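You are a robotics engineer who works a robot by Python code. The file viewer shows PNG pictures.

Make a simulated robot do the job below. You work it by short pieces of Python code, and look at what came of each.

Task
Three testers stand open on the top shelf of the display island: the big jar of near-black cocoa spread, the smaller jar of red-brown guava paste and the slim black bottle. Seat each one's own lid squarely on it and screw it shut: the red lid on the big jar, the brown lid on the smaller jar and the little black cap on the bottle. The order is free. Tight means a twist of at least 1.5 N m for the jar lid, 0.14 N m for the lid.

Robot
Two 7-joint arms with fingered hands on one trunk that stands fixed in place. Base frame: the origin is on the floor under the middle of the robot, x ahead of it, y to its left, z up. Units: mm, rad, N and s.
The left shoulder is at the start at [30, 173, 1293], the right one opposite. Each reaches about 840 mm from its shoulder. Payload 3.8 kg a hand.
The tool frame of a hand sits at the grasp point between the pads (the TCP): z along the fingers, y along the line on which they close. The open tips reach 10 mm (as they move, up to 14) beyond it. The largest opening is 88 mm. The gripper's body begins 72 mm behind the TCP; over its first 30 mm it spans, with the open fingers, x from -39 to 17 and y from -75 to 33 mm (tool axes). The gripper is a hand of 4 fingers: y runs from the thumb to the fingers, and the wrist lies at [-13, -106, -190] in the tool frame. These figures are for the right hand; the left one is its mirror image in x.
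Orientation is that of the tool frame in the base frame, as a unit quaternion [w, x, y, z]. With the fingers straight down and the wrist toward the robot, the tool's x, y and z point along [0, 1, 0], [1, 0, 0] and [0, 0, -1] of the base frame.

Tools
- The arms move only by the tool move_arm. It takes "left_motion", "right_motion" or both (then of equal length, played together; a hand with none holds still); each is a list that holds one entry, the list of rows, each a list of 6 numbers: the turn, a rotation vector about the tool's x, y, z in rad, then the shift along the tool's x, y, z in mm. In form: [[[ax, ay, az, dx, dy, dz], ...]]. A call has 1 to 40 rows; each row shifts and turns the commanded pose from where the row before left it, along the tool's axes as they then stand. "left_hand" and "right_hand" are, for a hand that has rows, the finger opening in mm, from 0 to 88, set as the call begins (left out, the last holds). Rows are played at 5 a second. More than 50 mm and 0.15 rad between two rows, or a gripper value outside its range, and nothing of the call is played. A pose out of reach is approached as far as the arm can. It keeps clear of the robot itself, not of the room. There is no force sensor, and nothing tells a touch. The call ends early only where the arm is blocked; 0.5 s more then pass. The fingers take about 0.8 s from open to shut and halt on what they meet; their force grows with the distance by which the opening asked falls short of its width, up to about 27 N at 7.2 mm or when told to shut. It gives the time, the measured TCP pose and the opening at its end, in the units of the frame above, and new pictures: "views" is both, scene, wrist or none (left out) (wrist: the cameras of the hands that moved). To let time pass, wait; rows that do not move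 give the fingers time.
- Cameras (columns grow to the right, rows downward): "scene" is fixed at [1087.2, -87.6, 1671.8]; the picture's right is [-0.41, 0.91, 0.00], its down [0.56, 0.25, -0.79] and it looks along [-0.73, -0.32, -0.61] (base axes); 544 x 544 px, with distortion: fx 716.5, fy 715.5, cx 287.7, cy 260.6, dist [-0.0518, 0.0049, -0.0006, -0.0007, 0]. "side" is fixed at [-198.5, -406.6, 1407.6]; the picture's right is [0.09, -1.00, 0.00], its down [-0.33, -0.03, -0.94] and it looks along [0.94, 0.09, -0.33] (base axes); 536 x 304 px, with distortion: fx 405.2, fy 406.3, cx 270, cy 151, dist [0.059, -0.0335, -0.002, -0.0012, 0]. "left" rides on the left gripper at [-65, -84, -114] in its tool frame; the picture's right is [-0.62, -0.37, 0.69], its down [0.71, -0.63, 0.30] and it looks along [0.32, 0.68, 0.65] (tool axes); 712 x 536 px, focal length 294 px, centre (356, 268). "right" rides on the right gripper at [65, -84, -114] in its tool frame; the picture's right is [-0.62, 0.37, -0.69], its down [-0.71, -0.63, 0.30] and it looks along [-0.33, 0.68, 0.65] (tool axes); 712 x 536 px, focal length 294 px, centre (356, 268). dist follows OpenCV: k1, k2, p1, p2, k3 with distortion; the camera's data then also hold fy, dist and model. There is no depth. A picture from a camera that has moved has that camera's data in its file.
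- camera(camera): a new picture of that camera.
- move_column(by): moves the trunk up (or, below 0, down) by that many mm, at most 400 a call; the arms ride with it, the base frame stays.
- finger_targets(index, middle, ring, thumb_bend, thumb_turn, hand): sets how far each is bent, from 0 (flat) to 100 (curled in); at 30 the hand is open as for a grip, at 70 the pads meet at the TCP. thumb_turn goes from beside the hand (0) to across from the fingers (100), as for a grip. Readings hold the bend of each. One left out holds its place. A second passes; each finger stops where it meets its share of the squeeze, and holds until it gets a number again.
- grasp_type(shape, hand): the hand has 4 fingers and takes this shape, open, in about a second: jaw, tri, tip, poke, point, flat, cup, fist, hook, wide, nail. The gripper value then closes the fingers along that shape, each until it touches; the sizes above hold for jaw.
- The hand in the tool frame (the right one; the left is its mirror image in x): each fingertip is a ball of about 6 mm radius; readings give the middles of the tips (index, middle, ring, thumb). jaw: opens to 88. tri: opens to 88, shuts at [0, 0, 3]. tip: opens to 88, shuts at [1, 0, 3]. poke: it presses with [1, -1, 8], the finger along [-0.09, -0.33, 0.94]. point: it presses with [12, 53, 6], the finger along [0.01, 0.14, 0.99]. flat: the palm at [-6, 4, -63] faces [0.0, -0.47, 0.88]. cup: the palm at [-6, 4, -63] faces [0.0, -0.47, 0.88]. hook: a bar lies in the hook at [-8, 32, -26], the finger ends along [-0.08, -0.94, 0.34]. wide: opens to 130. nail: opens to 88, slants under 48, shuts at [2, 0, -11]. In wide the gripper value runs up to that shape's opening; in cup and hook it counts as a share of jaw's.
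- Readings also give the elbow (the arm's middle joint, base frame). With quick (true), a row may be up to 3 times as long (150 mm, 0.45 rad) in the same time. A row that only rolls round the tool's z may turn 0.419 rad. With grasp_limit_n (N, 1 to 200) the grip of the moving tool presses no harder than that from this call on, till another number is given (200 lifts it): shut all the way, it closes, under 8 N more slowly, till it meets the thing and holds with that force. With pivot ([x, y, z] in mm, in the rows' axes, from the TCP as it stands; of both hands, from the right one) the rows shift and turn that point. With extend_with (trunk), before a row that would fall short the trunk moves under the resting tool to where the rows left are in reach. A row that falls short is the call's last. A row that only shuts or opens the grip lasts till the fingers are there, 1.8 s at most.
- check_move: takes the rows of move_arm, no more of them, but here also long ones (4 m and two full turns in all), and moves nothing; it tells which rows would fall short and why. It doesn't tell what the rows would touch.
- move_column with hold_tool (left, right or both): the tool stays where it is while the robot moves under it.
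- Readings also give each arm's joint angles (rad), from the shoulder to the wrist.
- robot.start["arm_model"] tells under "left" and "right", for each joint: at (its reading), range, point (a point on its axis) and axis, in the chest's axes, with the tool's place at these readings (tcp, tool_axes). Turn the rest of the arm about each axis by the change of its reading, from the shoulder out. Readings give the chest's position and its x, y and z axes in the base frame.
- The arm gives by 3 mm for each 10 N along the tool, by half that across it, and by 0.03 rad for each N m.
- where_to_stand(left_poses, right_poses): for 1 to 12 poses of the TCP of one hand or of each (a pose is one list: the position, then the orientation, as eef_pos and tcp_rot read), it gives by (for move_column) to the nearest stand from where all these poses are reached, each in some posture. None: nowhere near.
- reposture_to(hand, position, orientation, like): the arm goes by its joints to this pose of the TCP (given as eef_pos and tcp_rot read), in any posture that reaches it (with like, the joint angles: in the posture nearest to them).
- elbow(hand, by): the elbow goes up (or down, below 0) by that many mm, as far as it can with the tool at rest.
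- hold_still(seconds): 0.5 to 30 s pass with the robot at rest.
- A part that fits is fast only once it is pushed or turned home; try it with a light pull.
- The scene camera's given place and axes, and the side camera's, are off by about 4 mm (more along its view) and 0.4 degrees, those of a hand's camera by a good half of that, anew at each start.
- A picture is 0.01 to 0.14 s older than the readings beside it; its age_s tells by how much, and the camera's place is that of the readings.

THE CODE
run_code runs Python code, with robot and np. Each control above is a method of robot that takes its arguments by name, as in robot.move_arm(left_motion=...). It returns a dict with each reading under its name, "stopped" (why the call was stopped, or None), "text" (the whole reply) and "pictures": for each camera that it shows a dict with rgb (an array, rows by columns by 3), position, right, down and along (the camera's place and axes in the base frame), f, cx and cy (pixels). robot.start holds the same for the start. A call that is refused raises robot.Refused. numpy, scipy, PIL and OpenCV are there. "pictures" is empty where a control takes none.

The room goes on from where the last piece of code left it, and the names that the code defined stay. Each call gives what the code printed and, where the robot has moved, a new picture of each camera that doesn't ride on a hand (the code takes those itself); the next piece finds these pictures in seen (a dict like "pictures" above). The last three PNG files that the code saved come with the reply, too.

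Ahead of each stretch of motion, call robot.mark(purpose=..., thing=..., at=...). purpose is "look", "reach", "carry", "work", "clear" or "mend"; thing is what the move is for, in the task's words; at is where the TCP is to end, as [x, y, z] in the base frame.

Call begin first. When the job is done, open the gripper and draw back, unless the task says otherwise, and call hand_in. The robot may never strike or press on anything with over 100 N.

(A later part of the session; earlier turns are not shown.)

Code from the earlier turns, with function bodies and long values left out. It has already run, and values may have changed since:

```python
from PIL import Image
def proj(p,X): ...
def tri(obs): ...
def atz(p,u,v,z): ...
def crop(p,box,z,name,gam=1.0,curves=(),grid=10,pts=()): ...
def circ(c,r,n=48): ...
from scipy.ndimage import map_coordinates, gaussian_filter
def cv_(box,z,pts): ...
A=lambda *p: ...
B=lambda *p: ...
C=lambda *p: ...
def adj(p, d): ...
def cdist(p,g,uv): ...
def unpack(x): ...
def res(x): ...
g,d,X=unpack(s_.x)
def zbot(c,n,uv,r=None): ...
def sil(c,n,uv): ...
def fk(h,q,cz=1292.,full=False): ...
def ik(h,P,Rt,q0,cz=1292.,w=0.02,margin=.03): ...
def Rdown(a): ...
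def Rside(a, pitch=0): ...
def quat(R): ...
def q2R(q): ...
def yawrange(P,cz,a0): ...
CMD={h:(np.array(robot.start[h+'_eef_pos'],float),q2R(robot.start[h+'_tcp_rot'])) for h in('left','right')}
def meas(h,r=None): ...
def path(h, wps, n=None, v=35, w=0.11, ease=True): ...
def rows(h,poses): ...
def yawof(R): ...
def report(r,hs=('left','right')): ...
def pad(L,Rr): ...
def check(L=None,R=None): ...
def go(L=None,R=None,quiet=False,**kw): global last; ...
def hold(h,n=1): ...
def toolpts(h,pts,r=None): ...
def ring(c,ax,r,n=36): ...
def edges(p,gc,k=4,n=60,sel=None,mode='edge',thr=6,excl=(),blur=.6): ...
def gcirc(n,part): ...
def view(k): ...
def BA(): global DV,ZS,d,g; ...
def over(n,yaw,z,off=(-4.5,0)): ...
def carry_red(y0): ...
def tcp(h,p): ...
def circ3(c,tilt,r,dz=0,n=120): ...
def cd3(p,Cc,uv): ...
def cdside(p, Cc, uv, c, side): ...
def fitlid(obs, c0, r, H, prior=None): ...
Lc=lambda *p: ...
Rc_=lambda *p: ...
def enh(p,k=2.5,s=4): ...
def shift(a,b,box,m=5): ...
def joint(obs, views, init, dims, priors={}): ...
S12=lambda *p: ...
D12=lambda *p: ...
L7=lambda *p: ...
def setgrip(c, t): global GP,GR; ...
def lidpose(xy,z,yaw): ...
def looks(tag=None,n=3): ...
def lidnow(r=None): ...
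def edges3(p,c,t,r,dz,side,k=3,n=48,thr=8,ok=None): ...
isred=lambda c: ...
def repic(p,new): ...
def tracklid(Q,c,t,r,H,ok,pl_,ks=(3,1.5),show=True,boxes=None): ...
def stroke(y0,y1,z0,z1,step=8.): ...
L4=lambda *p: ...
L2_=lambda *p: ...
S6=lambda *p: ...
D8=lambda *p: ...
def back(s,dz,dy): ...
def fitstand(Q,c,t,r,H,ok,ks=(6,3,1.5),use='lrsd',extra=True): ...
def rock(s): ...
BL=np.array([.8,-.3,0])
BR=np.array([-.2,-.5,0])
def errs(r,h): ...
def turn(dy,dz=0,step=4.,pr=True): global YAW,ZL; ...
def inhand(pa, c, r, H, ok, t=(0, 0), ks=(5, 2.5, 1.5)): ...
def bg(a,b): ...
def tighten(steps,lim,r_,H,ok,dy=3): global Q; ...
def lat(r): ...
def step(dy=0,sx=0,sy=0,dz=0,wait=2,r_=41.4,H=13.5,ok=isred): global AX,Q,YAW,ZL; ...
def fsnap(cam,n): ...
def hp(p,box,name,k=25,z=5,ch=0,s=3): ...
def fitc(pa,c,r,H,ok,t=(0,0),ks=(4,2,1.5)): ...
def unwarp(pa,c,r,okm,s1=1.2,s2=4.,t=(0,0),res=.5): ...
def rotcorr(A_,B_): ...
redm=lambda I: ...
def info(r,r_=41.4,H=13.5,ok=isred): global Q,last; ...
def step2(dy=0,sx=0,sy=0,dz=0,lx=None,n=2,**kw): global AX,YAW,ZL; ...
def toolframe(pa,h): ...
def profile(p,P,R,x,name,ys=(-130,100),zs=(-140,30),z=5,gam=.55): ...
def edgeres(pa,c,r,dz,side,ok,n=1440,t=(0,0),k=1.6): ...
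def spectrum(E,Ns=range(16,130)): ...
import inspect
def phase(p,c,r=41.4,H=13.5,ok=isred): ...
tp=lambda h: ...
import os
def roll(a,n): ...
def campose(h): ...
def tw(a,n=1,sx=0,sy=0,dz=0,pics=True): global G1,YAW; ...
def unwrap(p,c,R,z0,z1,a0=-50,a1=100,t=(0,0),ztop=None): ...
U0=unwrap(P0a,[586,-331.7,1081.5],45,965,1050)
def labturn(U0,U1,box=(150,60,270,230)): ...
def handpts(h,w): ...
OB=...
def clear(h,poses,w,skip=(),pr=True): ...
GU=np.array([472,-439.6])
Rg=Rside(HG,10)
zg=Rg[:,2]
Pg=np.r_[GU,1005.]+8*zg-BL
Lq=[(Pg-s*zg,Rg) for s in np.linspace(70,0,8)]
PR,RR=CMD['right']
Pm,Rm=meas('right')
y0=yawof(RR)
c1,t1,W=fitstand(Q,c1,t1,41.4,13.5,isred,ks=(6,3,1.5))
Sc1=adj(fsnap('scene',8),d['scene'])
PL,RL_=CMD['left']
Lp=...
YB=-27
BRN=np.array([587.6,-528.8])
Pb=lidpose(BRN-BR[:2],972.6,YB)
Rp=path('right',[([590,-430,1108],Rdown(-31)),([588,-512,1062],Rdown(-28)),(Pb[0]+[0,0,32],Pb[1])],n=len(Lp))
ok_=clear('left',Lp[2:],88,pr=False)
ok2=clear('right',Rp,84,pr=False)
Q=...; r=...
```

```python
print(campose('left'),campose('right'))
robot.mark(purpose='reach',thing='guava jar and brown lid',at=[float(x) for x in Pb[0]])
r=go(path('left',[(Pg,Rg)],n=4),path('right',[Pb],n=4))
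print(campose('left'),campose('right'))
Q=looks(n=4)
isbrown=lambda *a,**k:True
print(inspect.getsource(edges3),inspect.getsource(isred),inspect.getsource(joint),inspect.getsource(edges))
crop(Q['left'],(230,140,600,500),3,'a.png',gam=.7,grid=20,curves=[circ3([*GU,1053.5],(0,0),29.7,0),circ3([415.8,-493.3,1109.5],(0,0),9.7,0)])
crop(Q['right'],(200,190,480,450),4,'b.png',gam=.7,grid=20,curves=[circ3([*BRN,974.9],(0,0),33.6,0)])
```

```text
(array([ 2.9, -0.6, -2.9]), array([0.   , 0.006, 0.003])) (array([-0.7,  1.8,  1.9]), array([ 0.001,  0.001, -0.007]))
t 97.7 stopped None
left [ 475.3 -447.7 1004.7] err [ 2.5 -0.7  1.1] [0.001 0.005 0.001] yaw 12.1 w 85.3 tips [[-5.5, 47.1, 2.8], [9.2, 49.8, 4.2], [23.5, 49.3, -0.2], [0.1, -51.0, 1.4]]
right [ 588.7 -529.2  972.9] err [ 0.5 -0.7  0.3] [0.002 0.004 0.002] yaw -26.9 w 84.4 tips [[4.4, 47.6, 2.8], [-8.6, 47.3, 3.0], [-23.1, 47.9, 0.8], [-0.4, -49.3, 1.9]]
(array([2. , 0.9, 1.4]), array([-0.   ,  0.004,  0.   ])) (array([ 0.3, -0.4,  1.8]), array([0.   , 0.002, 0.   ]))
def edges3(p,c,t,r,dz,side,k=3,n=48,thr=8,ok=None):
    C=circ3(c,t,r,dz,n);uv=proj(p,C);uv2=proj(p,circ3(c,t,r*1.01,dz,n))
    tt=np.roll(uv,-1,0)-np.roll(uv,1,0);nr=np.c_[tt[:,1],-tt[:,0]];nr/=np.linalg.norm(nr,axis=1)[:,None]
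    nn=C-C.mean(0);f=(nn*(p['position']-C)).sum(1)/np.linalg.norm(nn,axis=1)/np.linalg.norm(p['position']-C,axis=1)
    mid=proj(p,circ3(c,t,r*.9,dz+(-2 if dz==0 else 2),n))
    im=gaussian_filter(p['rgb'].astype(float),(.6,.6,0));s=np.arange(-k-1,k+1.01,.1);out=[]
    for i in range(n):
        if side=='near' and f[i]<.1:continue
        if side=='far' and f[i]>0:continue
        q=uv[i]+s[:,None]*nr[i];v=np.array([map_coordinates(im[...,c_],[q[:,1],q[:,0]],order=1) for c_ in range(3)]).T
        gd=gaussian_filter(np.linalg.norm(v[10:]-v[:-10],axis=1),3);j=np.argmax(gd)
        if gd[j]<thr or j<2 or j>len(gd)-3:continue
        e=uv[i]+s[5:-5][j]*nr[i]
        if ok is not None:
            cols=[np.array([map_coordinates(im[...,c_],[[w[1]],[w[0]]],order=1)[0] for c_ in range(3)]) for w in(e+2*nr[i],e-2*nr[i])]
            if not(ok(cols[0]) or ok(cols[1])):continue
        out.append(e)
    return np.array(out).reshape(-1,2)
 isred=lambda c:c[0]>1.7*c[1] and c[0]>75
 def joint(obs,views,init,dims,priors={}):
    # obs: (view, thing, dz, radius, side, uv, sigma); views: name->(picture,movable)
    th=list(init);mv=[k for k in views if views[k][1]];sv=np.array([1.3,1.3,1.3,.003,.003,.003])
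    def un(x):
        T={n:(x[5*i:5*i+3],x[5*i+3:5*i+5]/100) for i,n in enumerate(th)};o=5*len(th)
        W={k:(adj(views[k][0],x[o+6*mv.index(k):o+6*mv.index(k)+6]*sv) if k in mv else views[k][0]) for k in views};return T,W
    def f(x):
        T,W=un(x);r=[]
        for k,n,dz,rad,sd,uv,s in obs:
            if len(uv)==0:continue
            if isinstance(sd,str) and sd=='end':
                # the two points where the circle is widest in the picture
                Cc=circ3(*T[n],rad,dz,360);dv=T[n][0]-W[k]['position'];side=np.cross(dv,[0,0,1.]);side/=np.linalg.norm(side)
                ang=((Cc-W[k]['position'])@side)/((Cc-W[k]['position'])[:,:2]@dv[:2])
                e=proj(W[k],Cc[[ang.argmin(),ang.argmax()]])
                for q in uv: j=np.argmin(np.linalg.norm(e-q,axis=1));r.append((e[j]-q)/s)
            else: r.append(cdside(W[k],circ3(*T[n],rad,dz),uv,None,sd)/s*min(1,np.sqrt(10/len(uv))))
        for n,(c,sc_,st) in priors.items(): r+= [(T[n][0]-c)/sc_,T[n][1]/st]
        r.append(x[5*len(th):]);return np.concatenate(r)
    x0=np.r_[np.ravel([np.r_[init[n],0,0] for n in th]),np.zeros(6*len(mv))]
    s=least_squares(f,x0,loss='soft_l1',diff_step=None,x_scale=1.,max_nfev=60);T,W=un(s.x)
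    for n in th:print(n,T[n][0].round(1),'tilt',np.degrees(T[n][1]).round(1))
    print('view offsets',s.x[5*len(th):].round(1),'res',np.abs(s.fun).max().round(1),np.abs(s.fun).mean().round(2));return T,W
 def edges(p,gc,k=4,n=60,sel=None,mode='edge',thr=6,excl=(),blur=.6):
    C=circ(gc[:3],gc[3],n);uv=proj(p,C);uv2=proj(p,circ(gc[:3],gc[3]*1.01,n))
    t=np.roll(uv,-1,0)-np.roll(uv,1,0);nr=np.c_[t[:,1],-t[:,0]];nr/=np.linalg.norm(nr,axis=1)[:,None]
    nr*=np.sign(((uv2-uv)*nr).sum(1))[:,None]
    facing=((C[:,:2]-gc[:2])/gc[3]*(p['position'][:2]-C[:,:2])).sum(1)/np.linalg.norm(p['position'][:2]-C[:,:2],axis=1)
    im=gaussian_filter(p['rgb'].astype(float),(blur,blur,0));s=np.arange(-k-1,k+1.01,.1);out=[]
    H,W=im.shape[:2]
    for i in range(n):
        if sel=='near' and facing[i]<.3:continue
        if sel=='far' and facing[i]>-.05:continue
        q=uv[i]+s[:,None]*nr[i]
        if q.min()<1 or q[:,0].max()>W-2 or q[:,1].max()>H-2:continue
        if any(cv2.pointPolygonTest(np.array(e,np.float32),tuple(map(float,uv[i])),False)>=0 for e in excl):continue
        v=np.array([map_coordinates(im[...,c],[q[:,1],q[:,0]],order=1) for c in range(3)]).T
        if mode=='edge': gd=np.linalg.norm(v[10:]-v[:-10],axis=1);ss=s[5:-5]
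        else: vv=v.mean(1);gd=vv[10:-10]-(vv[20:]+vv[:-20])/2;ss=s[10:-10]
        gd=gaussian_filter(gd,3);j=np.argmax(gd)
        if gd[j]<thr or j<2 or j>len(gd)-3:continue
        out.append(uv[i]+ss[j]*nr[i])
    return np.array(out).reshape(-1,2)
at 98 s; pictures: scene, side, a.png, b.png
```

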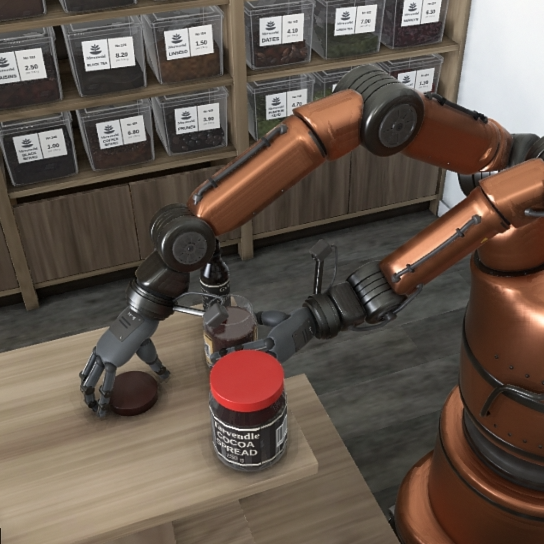

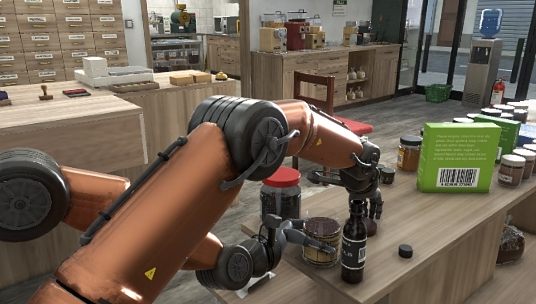

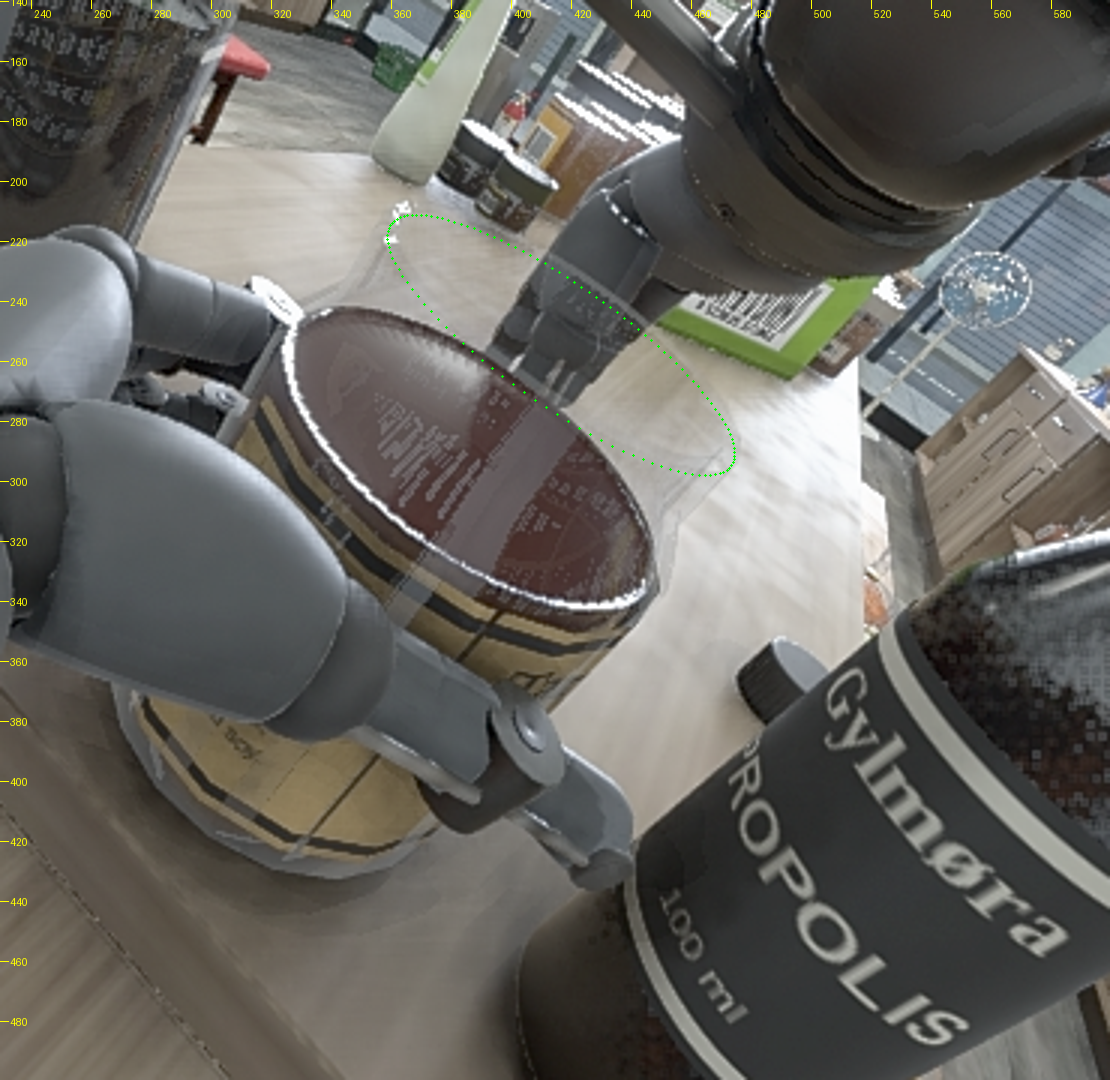

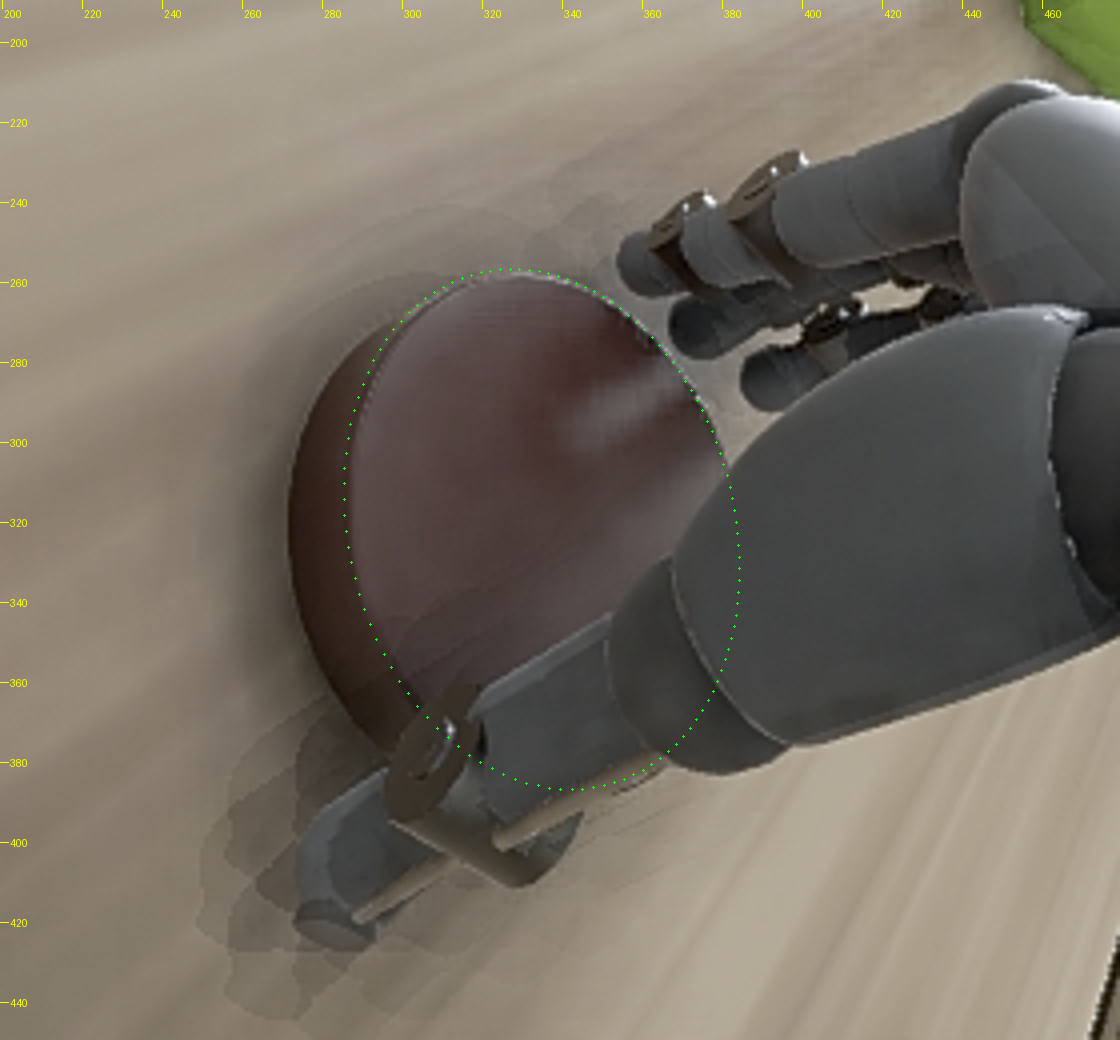

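```python
robot.mark(purpose='reach',thing='guava jar and brown lid',at=[float(x) for x in Pb[0]])
Pg=Pg+[-1,0,-.5];Pb=(Pb[0]+[-.5,.3,-.3],Pb[1])
r=go([(Pg,Rg)]*5,[Pb]*5,left_hand=40,right_hand=40)
print(r['left_bend'],r['right_bend'],campose('left'),campose('right'))
Q=looks(n=4)
isbrown=lambda c:c[0]>1.12*c[1] and c[0]>1.05*c[2] and c[1]<100 and abs(c[1]-c[2])<14
cb=np.array([587.6,-528.8,974.9]);print(inhand(Q['right'],cb,33.6,13.5,isbrown))
crop(Q['left'],(230,140,600,500),3,'a.png',gam=.7,grid=20,curves=[circ3([*GU,1053.5],(0,0),29.7,0),circ3([415.8,-493.3,1109.5],(0,0),9.7,0)])
crop(Q['right'],(200,190,480,450),4,'b.png',gam=.7,grid=20,curves=[circ3([*BRN,974.9],(0,0),33.6,0)])
print(Q['right']['rgb'][320,[265,275,280,290,320]],Q['right']['rgb'][[250,262,280],330])
```

```text
t 99.1 stopped None
left [ 474.4 -446.7 1003.9] err [2.6 0.3 0.8] [ 0.001 -0.     0.002] yaw 12.1 w 71.2 tips [[-3.2, 37.5, 4.6], [8.6, 37.9, 3.6], [23.0, 37.5, -0.2], [-1.8, -38.2, 3.8]]
right [ 587.3 -527.3  972.9] err [-0.4  0.9  0.6] [0.002 0.004 0.002] yaw -26.9 w 72.3 tips [[5.6, 38.7, 3.6], [-9.5, 39.7, 2.5], [-23.7, 35.3, -0.3], [1.2, -34.7, 3.7]]
[40.0, 41.0, 42.0, 35.0, 98.0] [39.0, 40.0, 44.0, 37.0, 99.0] (array([ 2.1, -0.2,  0.6]), array([-0.001,  0.001,  0.004])) (array([ 0.2,  0.3, -0.9]), array([ 0.002, -0.   , -0.   ]))
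[-0.3 -0.2 -3. ]
[[64 56 47]
 [16  8  4]
 [22 12  8]
 [43 32 29]
 [48 36 34]] [[96 88 80]
 [69 59 59]
 [51 37 36]]
at 99 s; pictures: scene, side, a.png, b.png
```

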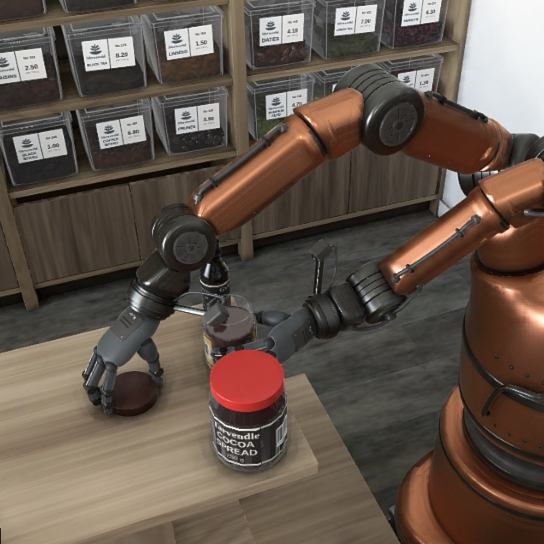

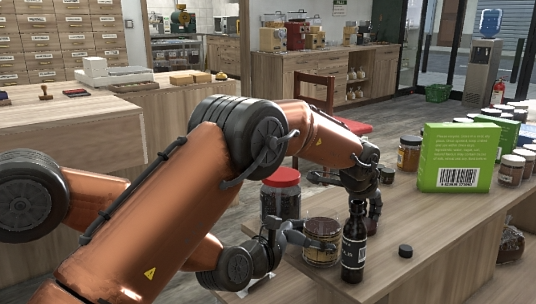

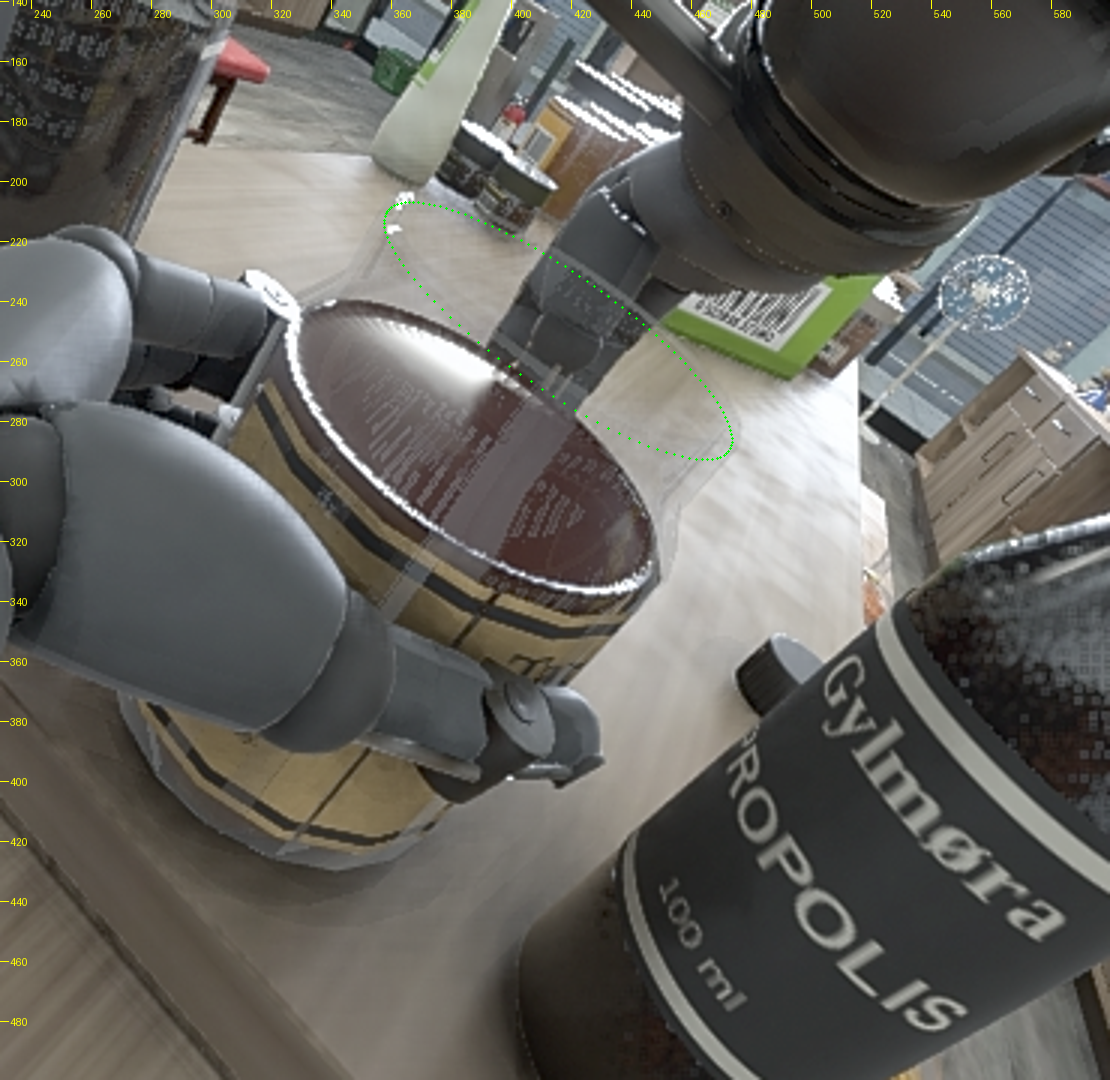

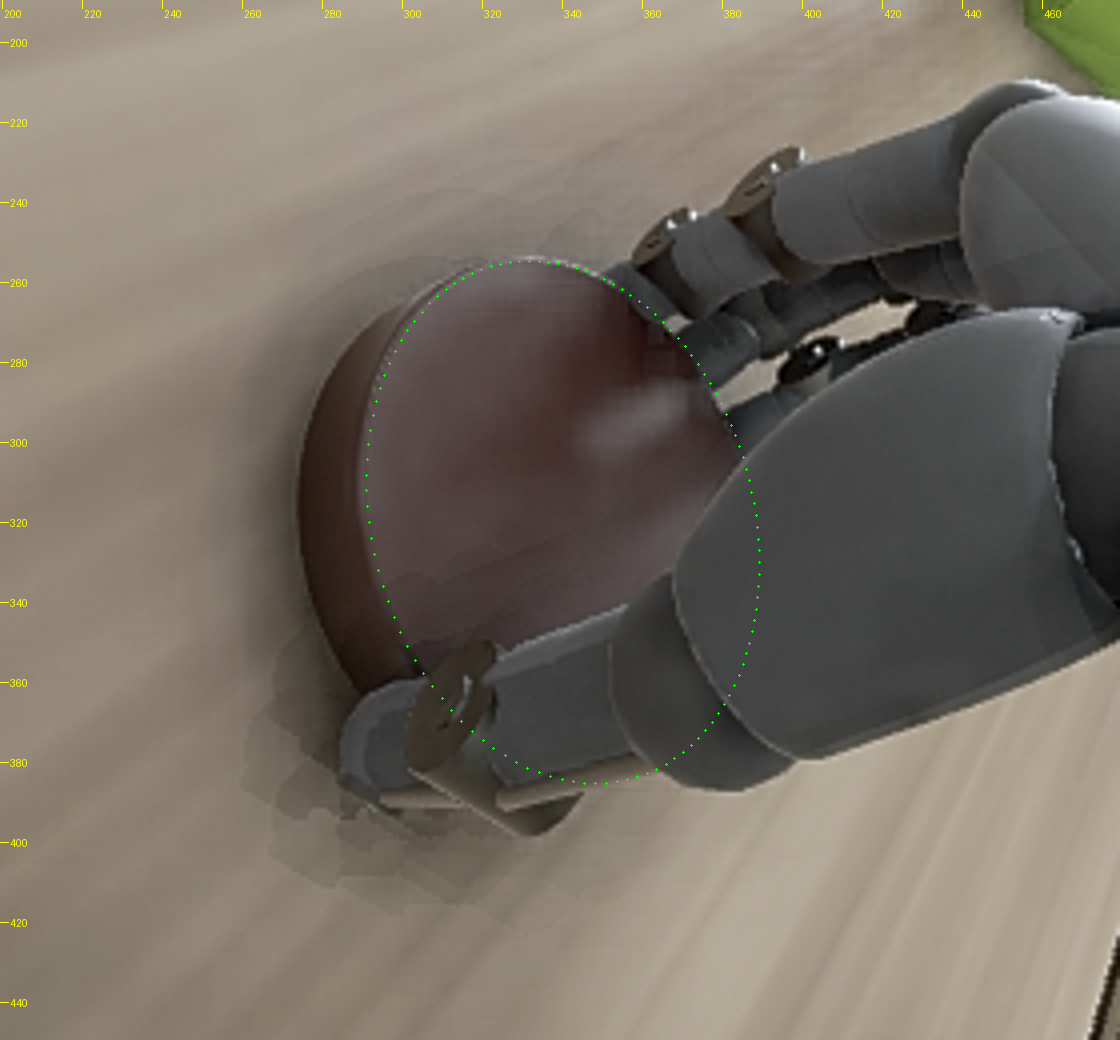

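```python
SL=26*np.array([np.cos(np.radians(25)),np.sin(np.radians(25)),0]);GU2=GU+SL[:2]+[0.3,0]
GP=np.array([-.3,.5,-2.8]);GR=np.eye(3);YAW=85.
PR,RR=CMD['right']
Rp=path('right',[(PR+[-2,2,30],RR),([565,-508,1060],Rdown(-5)),([525,-462,1082],Rdown(45)),lidpose(GU2-BR[:2],1076,YAW)],v=30,w=.13)
n=len(Rp)
Lp=hold('left',1)+path('left',[(Pg+SL+[0,0,.5],Rg)],n=7)
Lp=Lp+[Lp[-1]]*(n-len(Lp))
OB['guava']=[(*GU2,36,961,1054)]
clear('right',Rp,66,skip=['brown']);clear('left',Lp,72,skip=['guava']);print(n);check(Lp,Rp)
# whole stroke
_c=CMD['right'];CMD['right']=_c
St=[lidpose(GU2,1056,y) for y in np.arange(85,-170,-8.)];clear('right',St,80,skip=['brown','guava'])
print(robot.check_move(right_motion=[rows('right',Rp[3::4]+[Rp[-1]]+St[::2])])['text'])
```

```text
right {'cocoa': (24.7, 16, 22), 'guava': (10.5, 18, 0), 'bottle': (35.1, 0, 45), 'shelf': (13.8, 0)}
left {'cocoa': (27.5, 7, 26), 'bottle': (13.1, 0, 30), 'shelf': (11.7, 0)}
19
every row is in reach
left fingertips at the last pose, as now bent (base frame): [[535.0, -433.0, 1008.0], [535.0, -430.0, 995.0], [532.0, -424.0, 982.0], [461.0, -448.0, 1005.0]]
right fingertips at the last pose, as now bent (base frame): [[494.0, -389.0, 1070.0], [509.0, -390.0, 1071.0], [522.0, -395.0, 1074.0], [492.0, -463.0, 1070.0]]
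right {'cocoa': (18.8, 3, 23), 'bottle': (24.6, 25, 23)}
every row is in reach
right fingertips at the last pose, as now bent (base frame): [[463.0, -449.0, 1050.0], [457.0, -436.0, 1051.0], [455.0, -422.0, 1054.0], [529.0, -414.0, 1050.0]]
at 99 s; pictures: scene, side
```

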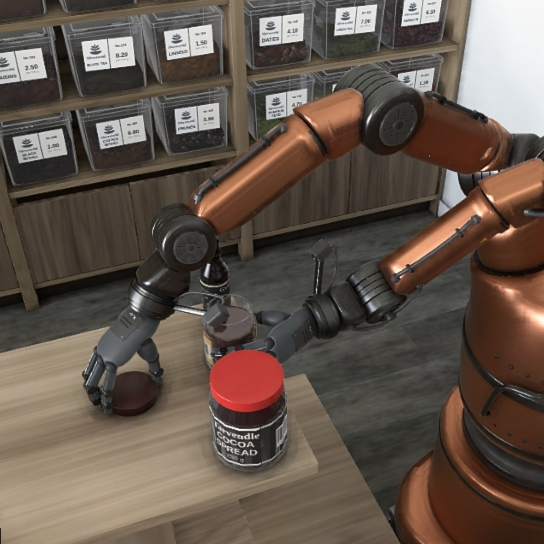

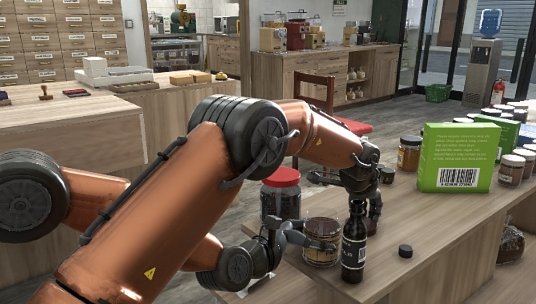

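```python
robot.mark(purpose='carry',thing='brown lid',at=[float(x) for x in Rp[-1][0]])
r=go(Lp,Rp)
print(r['left_bend'],r['right_bend'],campose('left'),campose('right'))
Q=looks(n=6)
cb=np.r_[GU2,1076.];print(inhand(Q['right'],cb,33.6,13.5,isbrown))
cur=[circ3([*GU2,1053.5],(0,0),29.7,0),circ3(cb,(0,0),33.6,0),circ3(cb,(0,0),33.6,-13.5)]
crop(Q['left'],(300,100,560,380),4,'a.png',gam=.7,grid=20,curves=cur)
crop(Q['right'],(200,190,480,450),4,'b.png',gam=.7,grid=20,curves=cur)
def two(Q,X,cur,name='c.png',hw=(30,45)):
    u,v=proj(Q['side'],np.array(X))[0].astype(int);a=crop(Q['side'],(u-hw[0],v-hw[0],u+hw[0],v+hw[0]),12,'t.png',gam=.6,grid=20,curves=cur)
    u,v=proj(Q['scene'],np.array(X))[0].astype(int);b=crop(Q['scene'],(u-hw[1],v-hw[1],u+hw[1],v+hw[1]),8,'t.png',gam=.6,grid=20,curves=cur)
    im=Image.new('RGB',(a.width+b.width,max(a.height,b.height)));im.paste(a,(0,0));im.paste(b,(a.width,0));im.save(name);os.remove('t.png')
two(Q,np.r_[GU2,1055],cur)
```

```text
t 103.3 stopped None
left [ 499.  -435.7 1004. ] err [3.6 0.3 0.4] [ 0.001 -0.002 -0.001] yaw 12.0 w 71.6 tips [[-5.4, 36.8, 3.7], [9.8, 37.1, 4.4], [23.2, 37.1, 1.4], [0.2, -39.5, 4.2]]
right [ 496.7 -427.3 1073.3] err [1.  1.3 0.1] [0.    0.004 0.001] yaw 85.1 w 72.8 tips [[5.3, 38.1, 5.2], [-8.9, 38.9, 3.7], [-23.7, 35.3, -0.3], [0.9, -35.7, 5.1]]
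[41.0, 41.0, 42.0, 34.0, 99.0] [40.0, 40.0, 44.0, 36.0, 99.0] (array([4. , 1.8, 1.2]), array([-0.001,  0.   ,  0.001])) (array([2. , 1.4, 1.7]), array([ 0.001, -0.   , -0.001]))
[ 1.8 -5.4 -7.3]
at 103 s; pictures: scene, side, a.png, b.png, c.png
```

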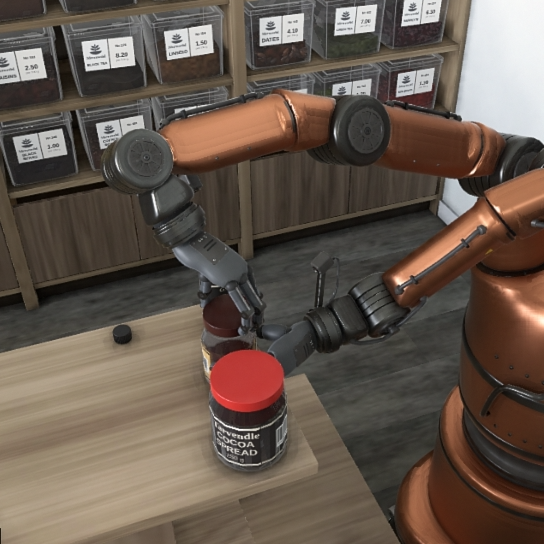

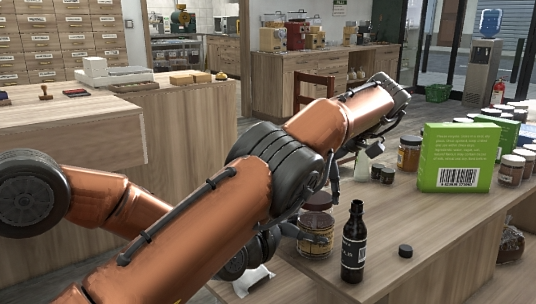

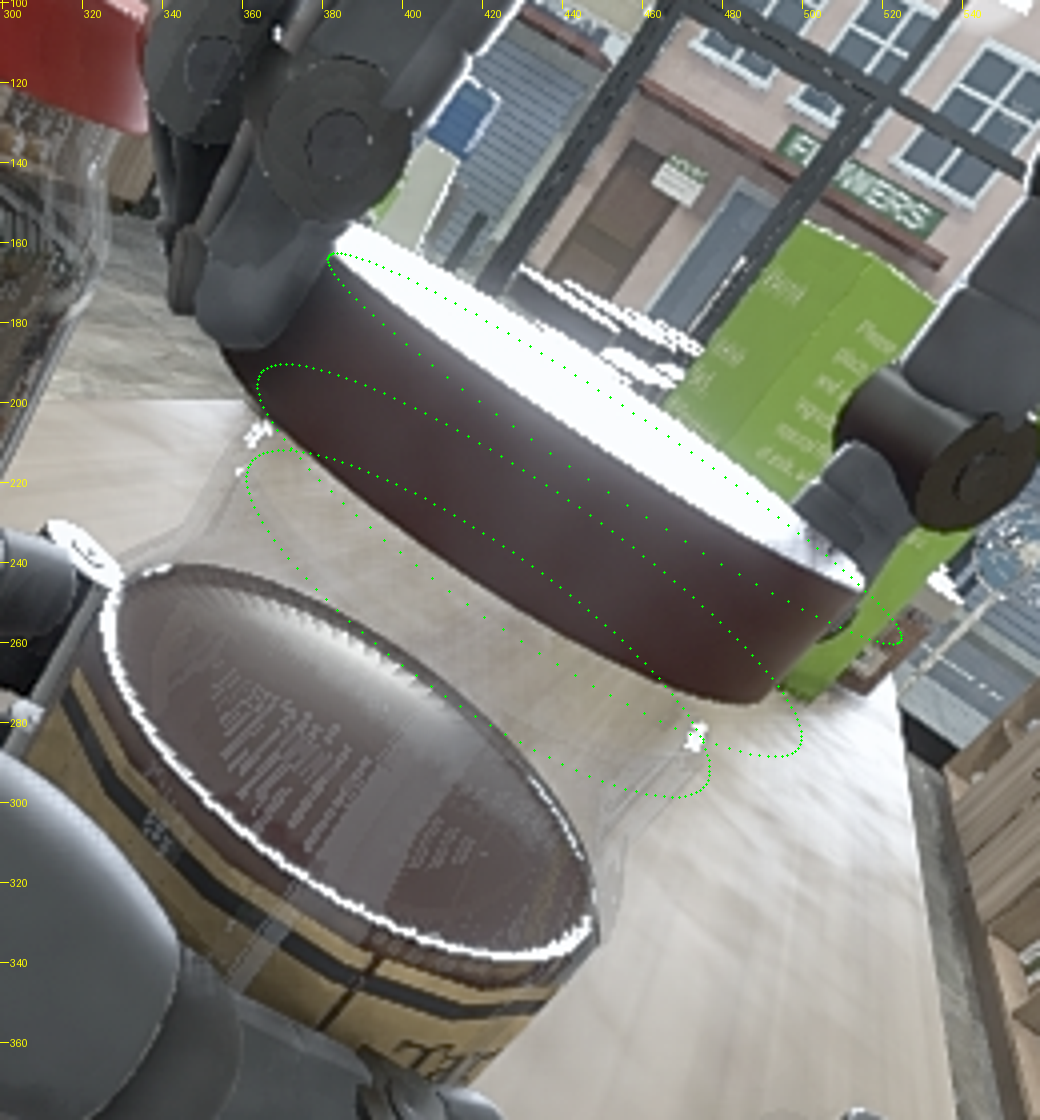

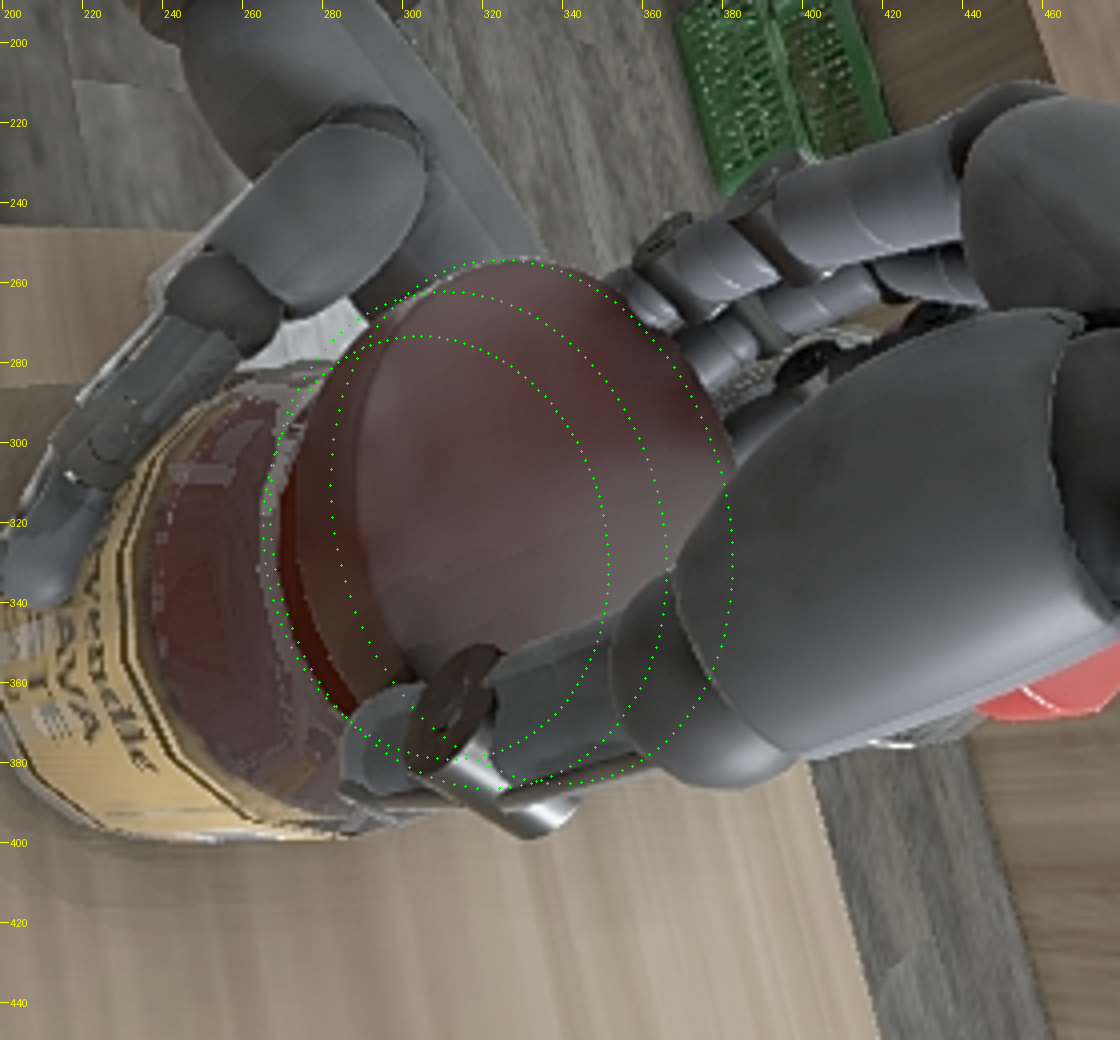

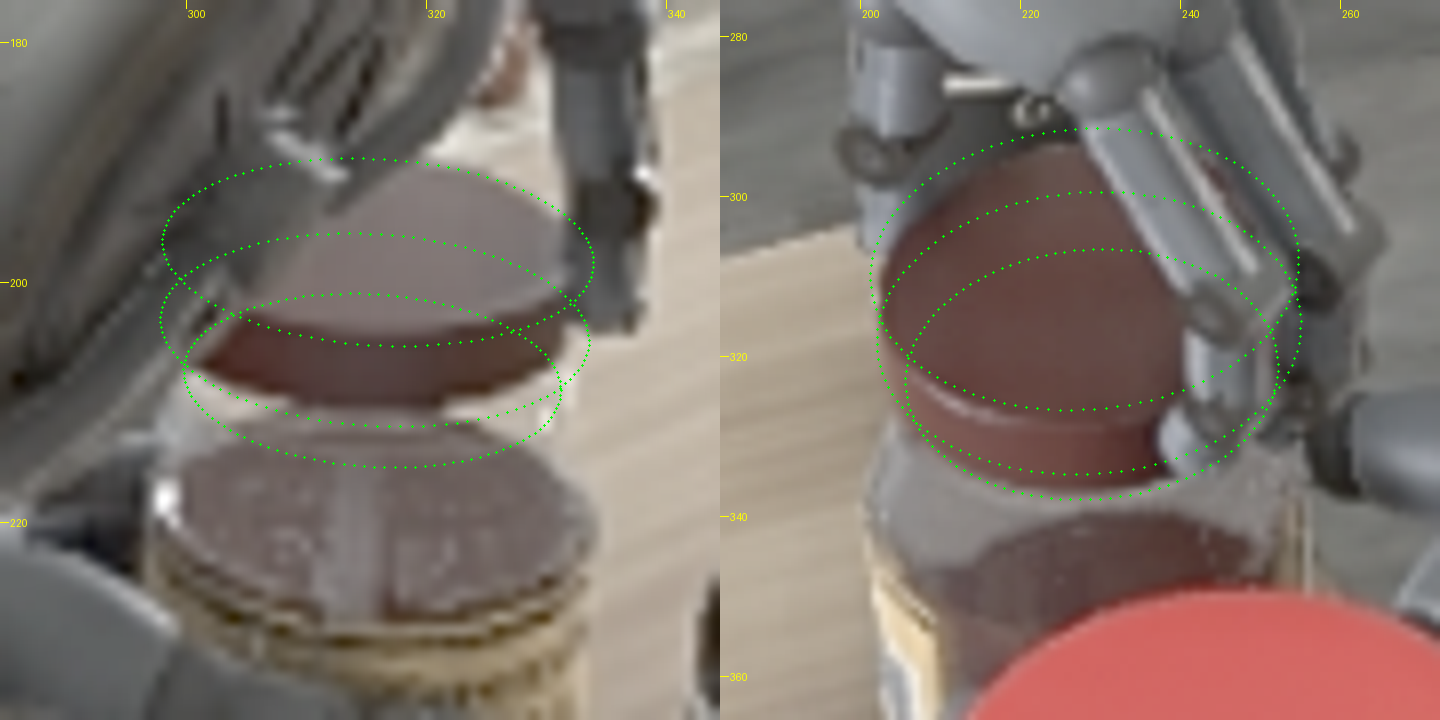

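```python
Q={k:adj(fsnap(k,16),d[k]) for k in('left','right','scene','side')}
Z4=lambda pts,x0,y0,z=4:np.array([[x0+x/z-.5,y0+y/z-.5] for x,y in pts])
L_top_near=Z4([(340,262),(400,315),(480,375),(560,428),(650,483),(740,533),(810,570),(850,587)],300,100)
L_top_far=Z4([(355,226),(420,252),(500,295),(600,360),(700,432),(780,497)],300,100)
L_bot=Z4([(225,355),(260,405),(330,470),(420,540),(520,610),(620,668),(700,698),(745,705)],300,100)
R_far=Z4([(470,262),(520,257),(580,272),(680,360),(720,430)],200,190)
R_near=Z4([(385,335),(362,410),(357,480),(366,560),(385,625),(405,665)],200,190)
R_bot=Z4([(303,450),(296,510),(305,590),(330,665),(358,708)],200,190)
obs=[('l','lid',0,33.6,'near',L_top_near,1.),('l','lid',0,33.6,'far',L_top_far,1.5),('l','lid',-13.5,33.6,'near',L_bot,1.),('r','lid',0,33.6,'far',R_far,.8),('r','lid',0,33.6,'near',R_near,1.5),('r','lid',-13.5,33.6,'near',R_bot,.8)]
views={'l':(Q['left'],0),'s':(Q['scene'],0),'d':(Q['side'],0),'r':(Q['right'],0)}
T,W=joint(obs,views,{'lid':cb},None,{})
cb,tb=T['lid']
cb,tb,W=fitstand(Q,cb,tb,33.6,13.5,isbrown,ks=(2,1.5),extra=False)
cur=[circ3(cb,tb,33.6,0),circ3(cb,tb,33.6,-13.5),circ3([497.3,-428.3,1053.5],(0,0),29.7,0)]
crop(W['l'],(300,140,540,380),5,'a.png',gam=.7,grid=20,curves=cur)
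crop(W['r'],(190,230,410,420),5,'b.png',gam=.7,grid=20,curves=cur)
two(Q,np.r_[GU2,1055],cur)
```

```text
lid [ 497.1 -427.7 1078.3] tilt [-1.7  0.5]
view offsets [] res 8.5 1.07
lid [ 498.7 -425.8 1076.6] tilt [0.2 0.7]
view offsets [ 0.9  1.2  0.8 -0.2  0.   0.4  0.3 -0.3  2.   0.2  0.1  0. ] res 3.1 0.49
at 103 s; pictures: a.png, b.png, c.png
```

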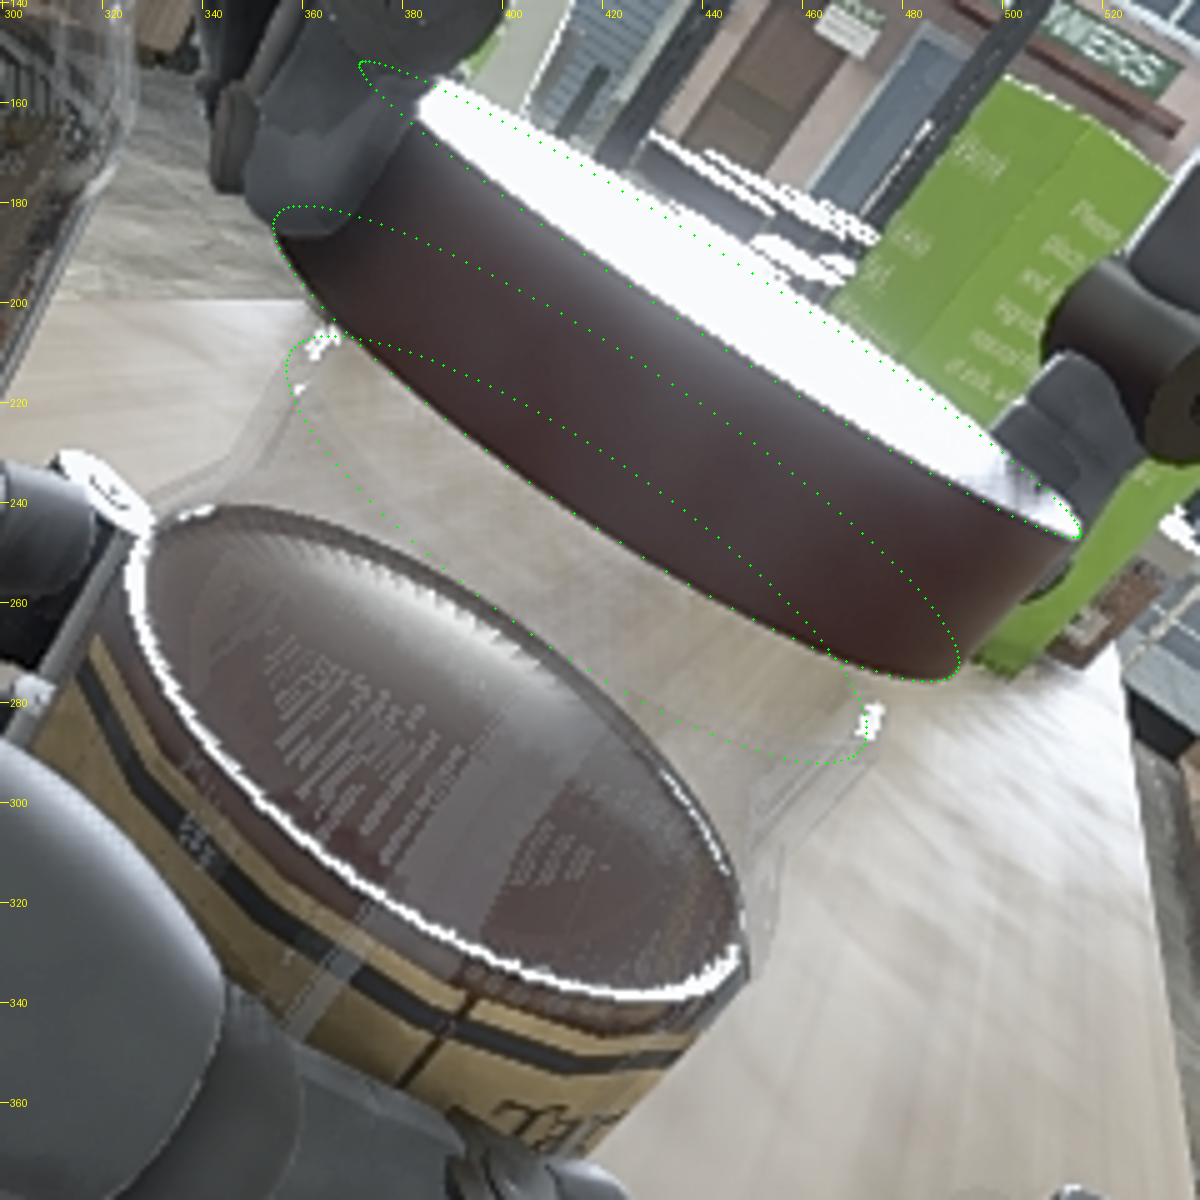

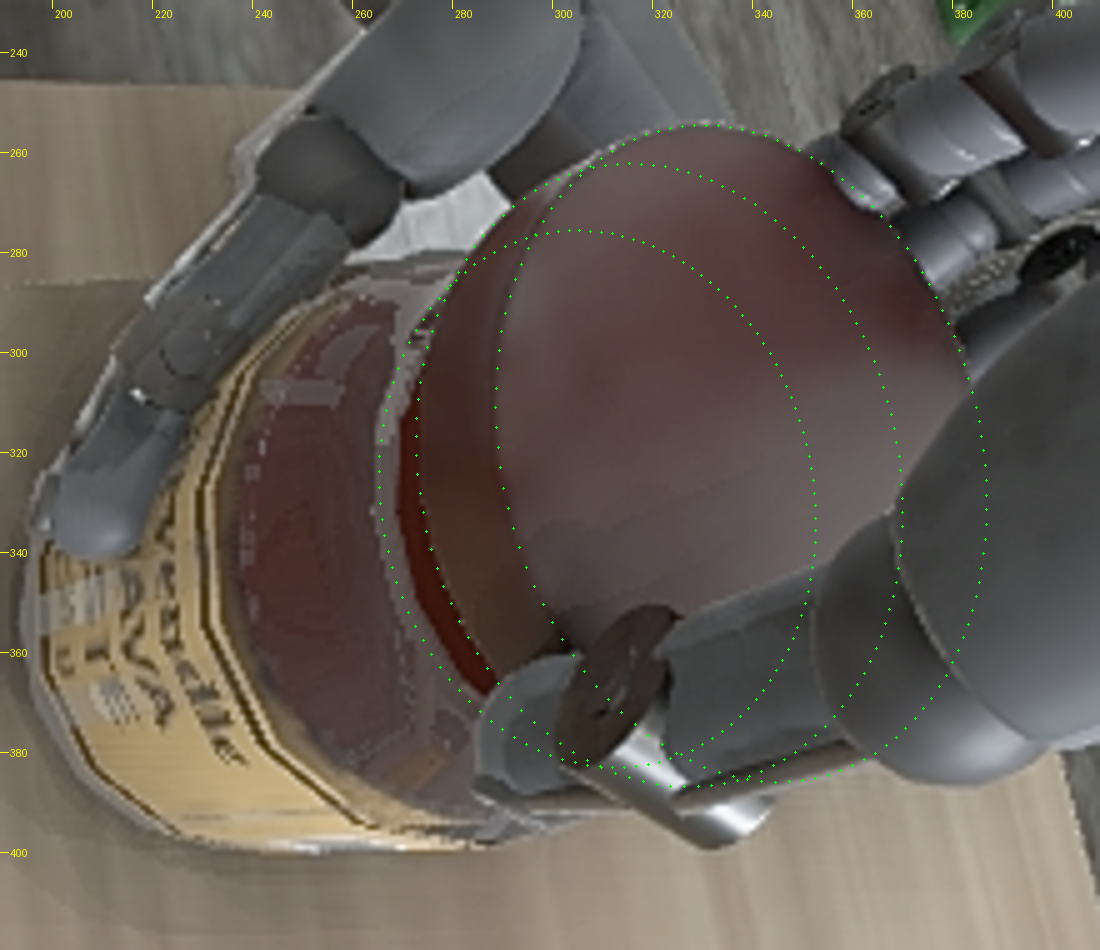

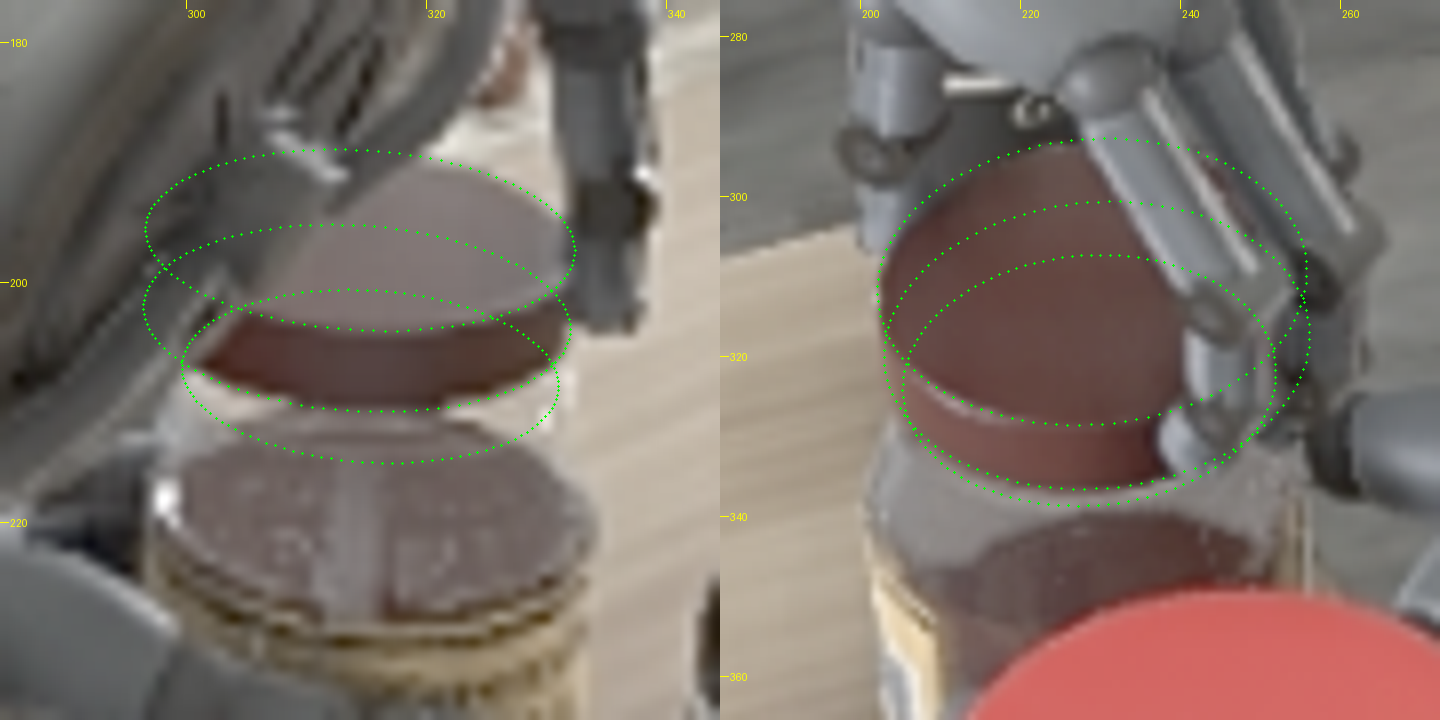

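```python
def stretch(p,box,z,name,curves=(),s=3.):
    a=p['f32'] if 'f32' in p else p['rgb'].astype(float);lo=gaussian_filter(a,(5,5,0));q=dict(p);q['rgb']=np.clip(128+(a-lo)*s*2,0,255).astype(np.uint8);return crop(q,box,z,name,curves=curves,grid=20)
stretch(W['l'],(310,190,500,350),6,'a.png',s=4)
stretch(W['r'],(190,260,330,410),7,'b.png',s=2)
a=stretch(Q['side'],(290,195,345,265),14,'t.png',s=1.5);b=stretch(Q['scene'],(190,305,270,385),12,'t.png',s=1.5);os.remove('t.png')
im=Image.new('RGB',(a.width+b.width,max(a.height,b.height)));im.paste(a,(0,0));im.paste(b,(a.width,0));im.save('c.png')
```

```text
at 103 s; pictures: a.png, b.png, c.png
```

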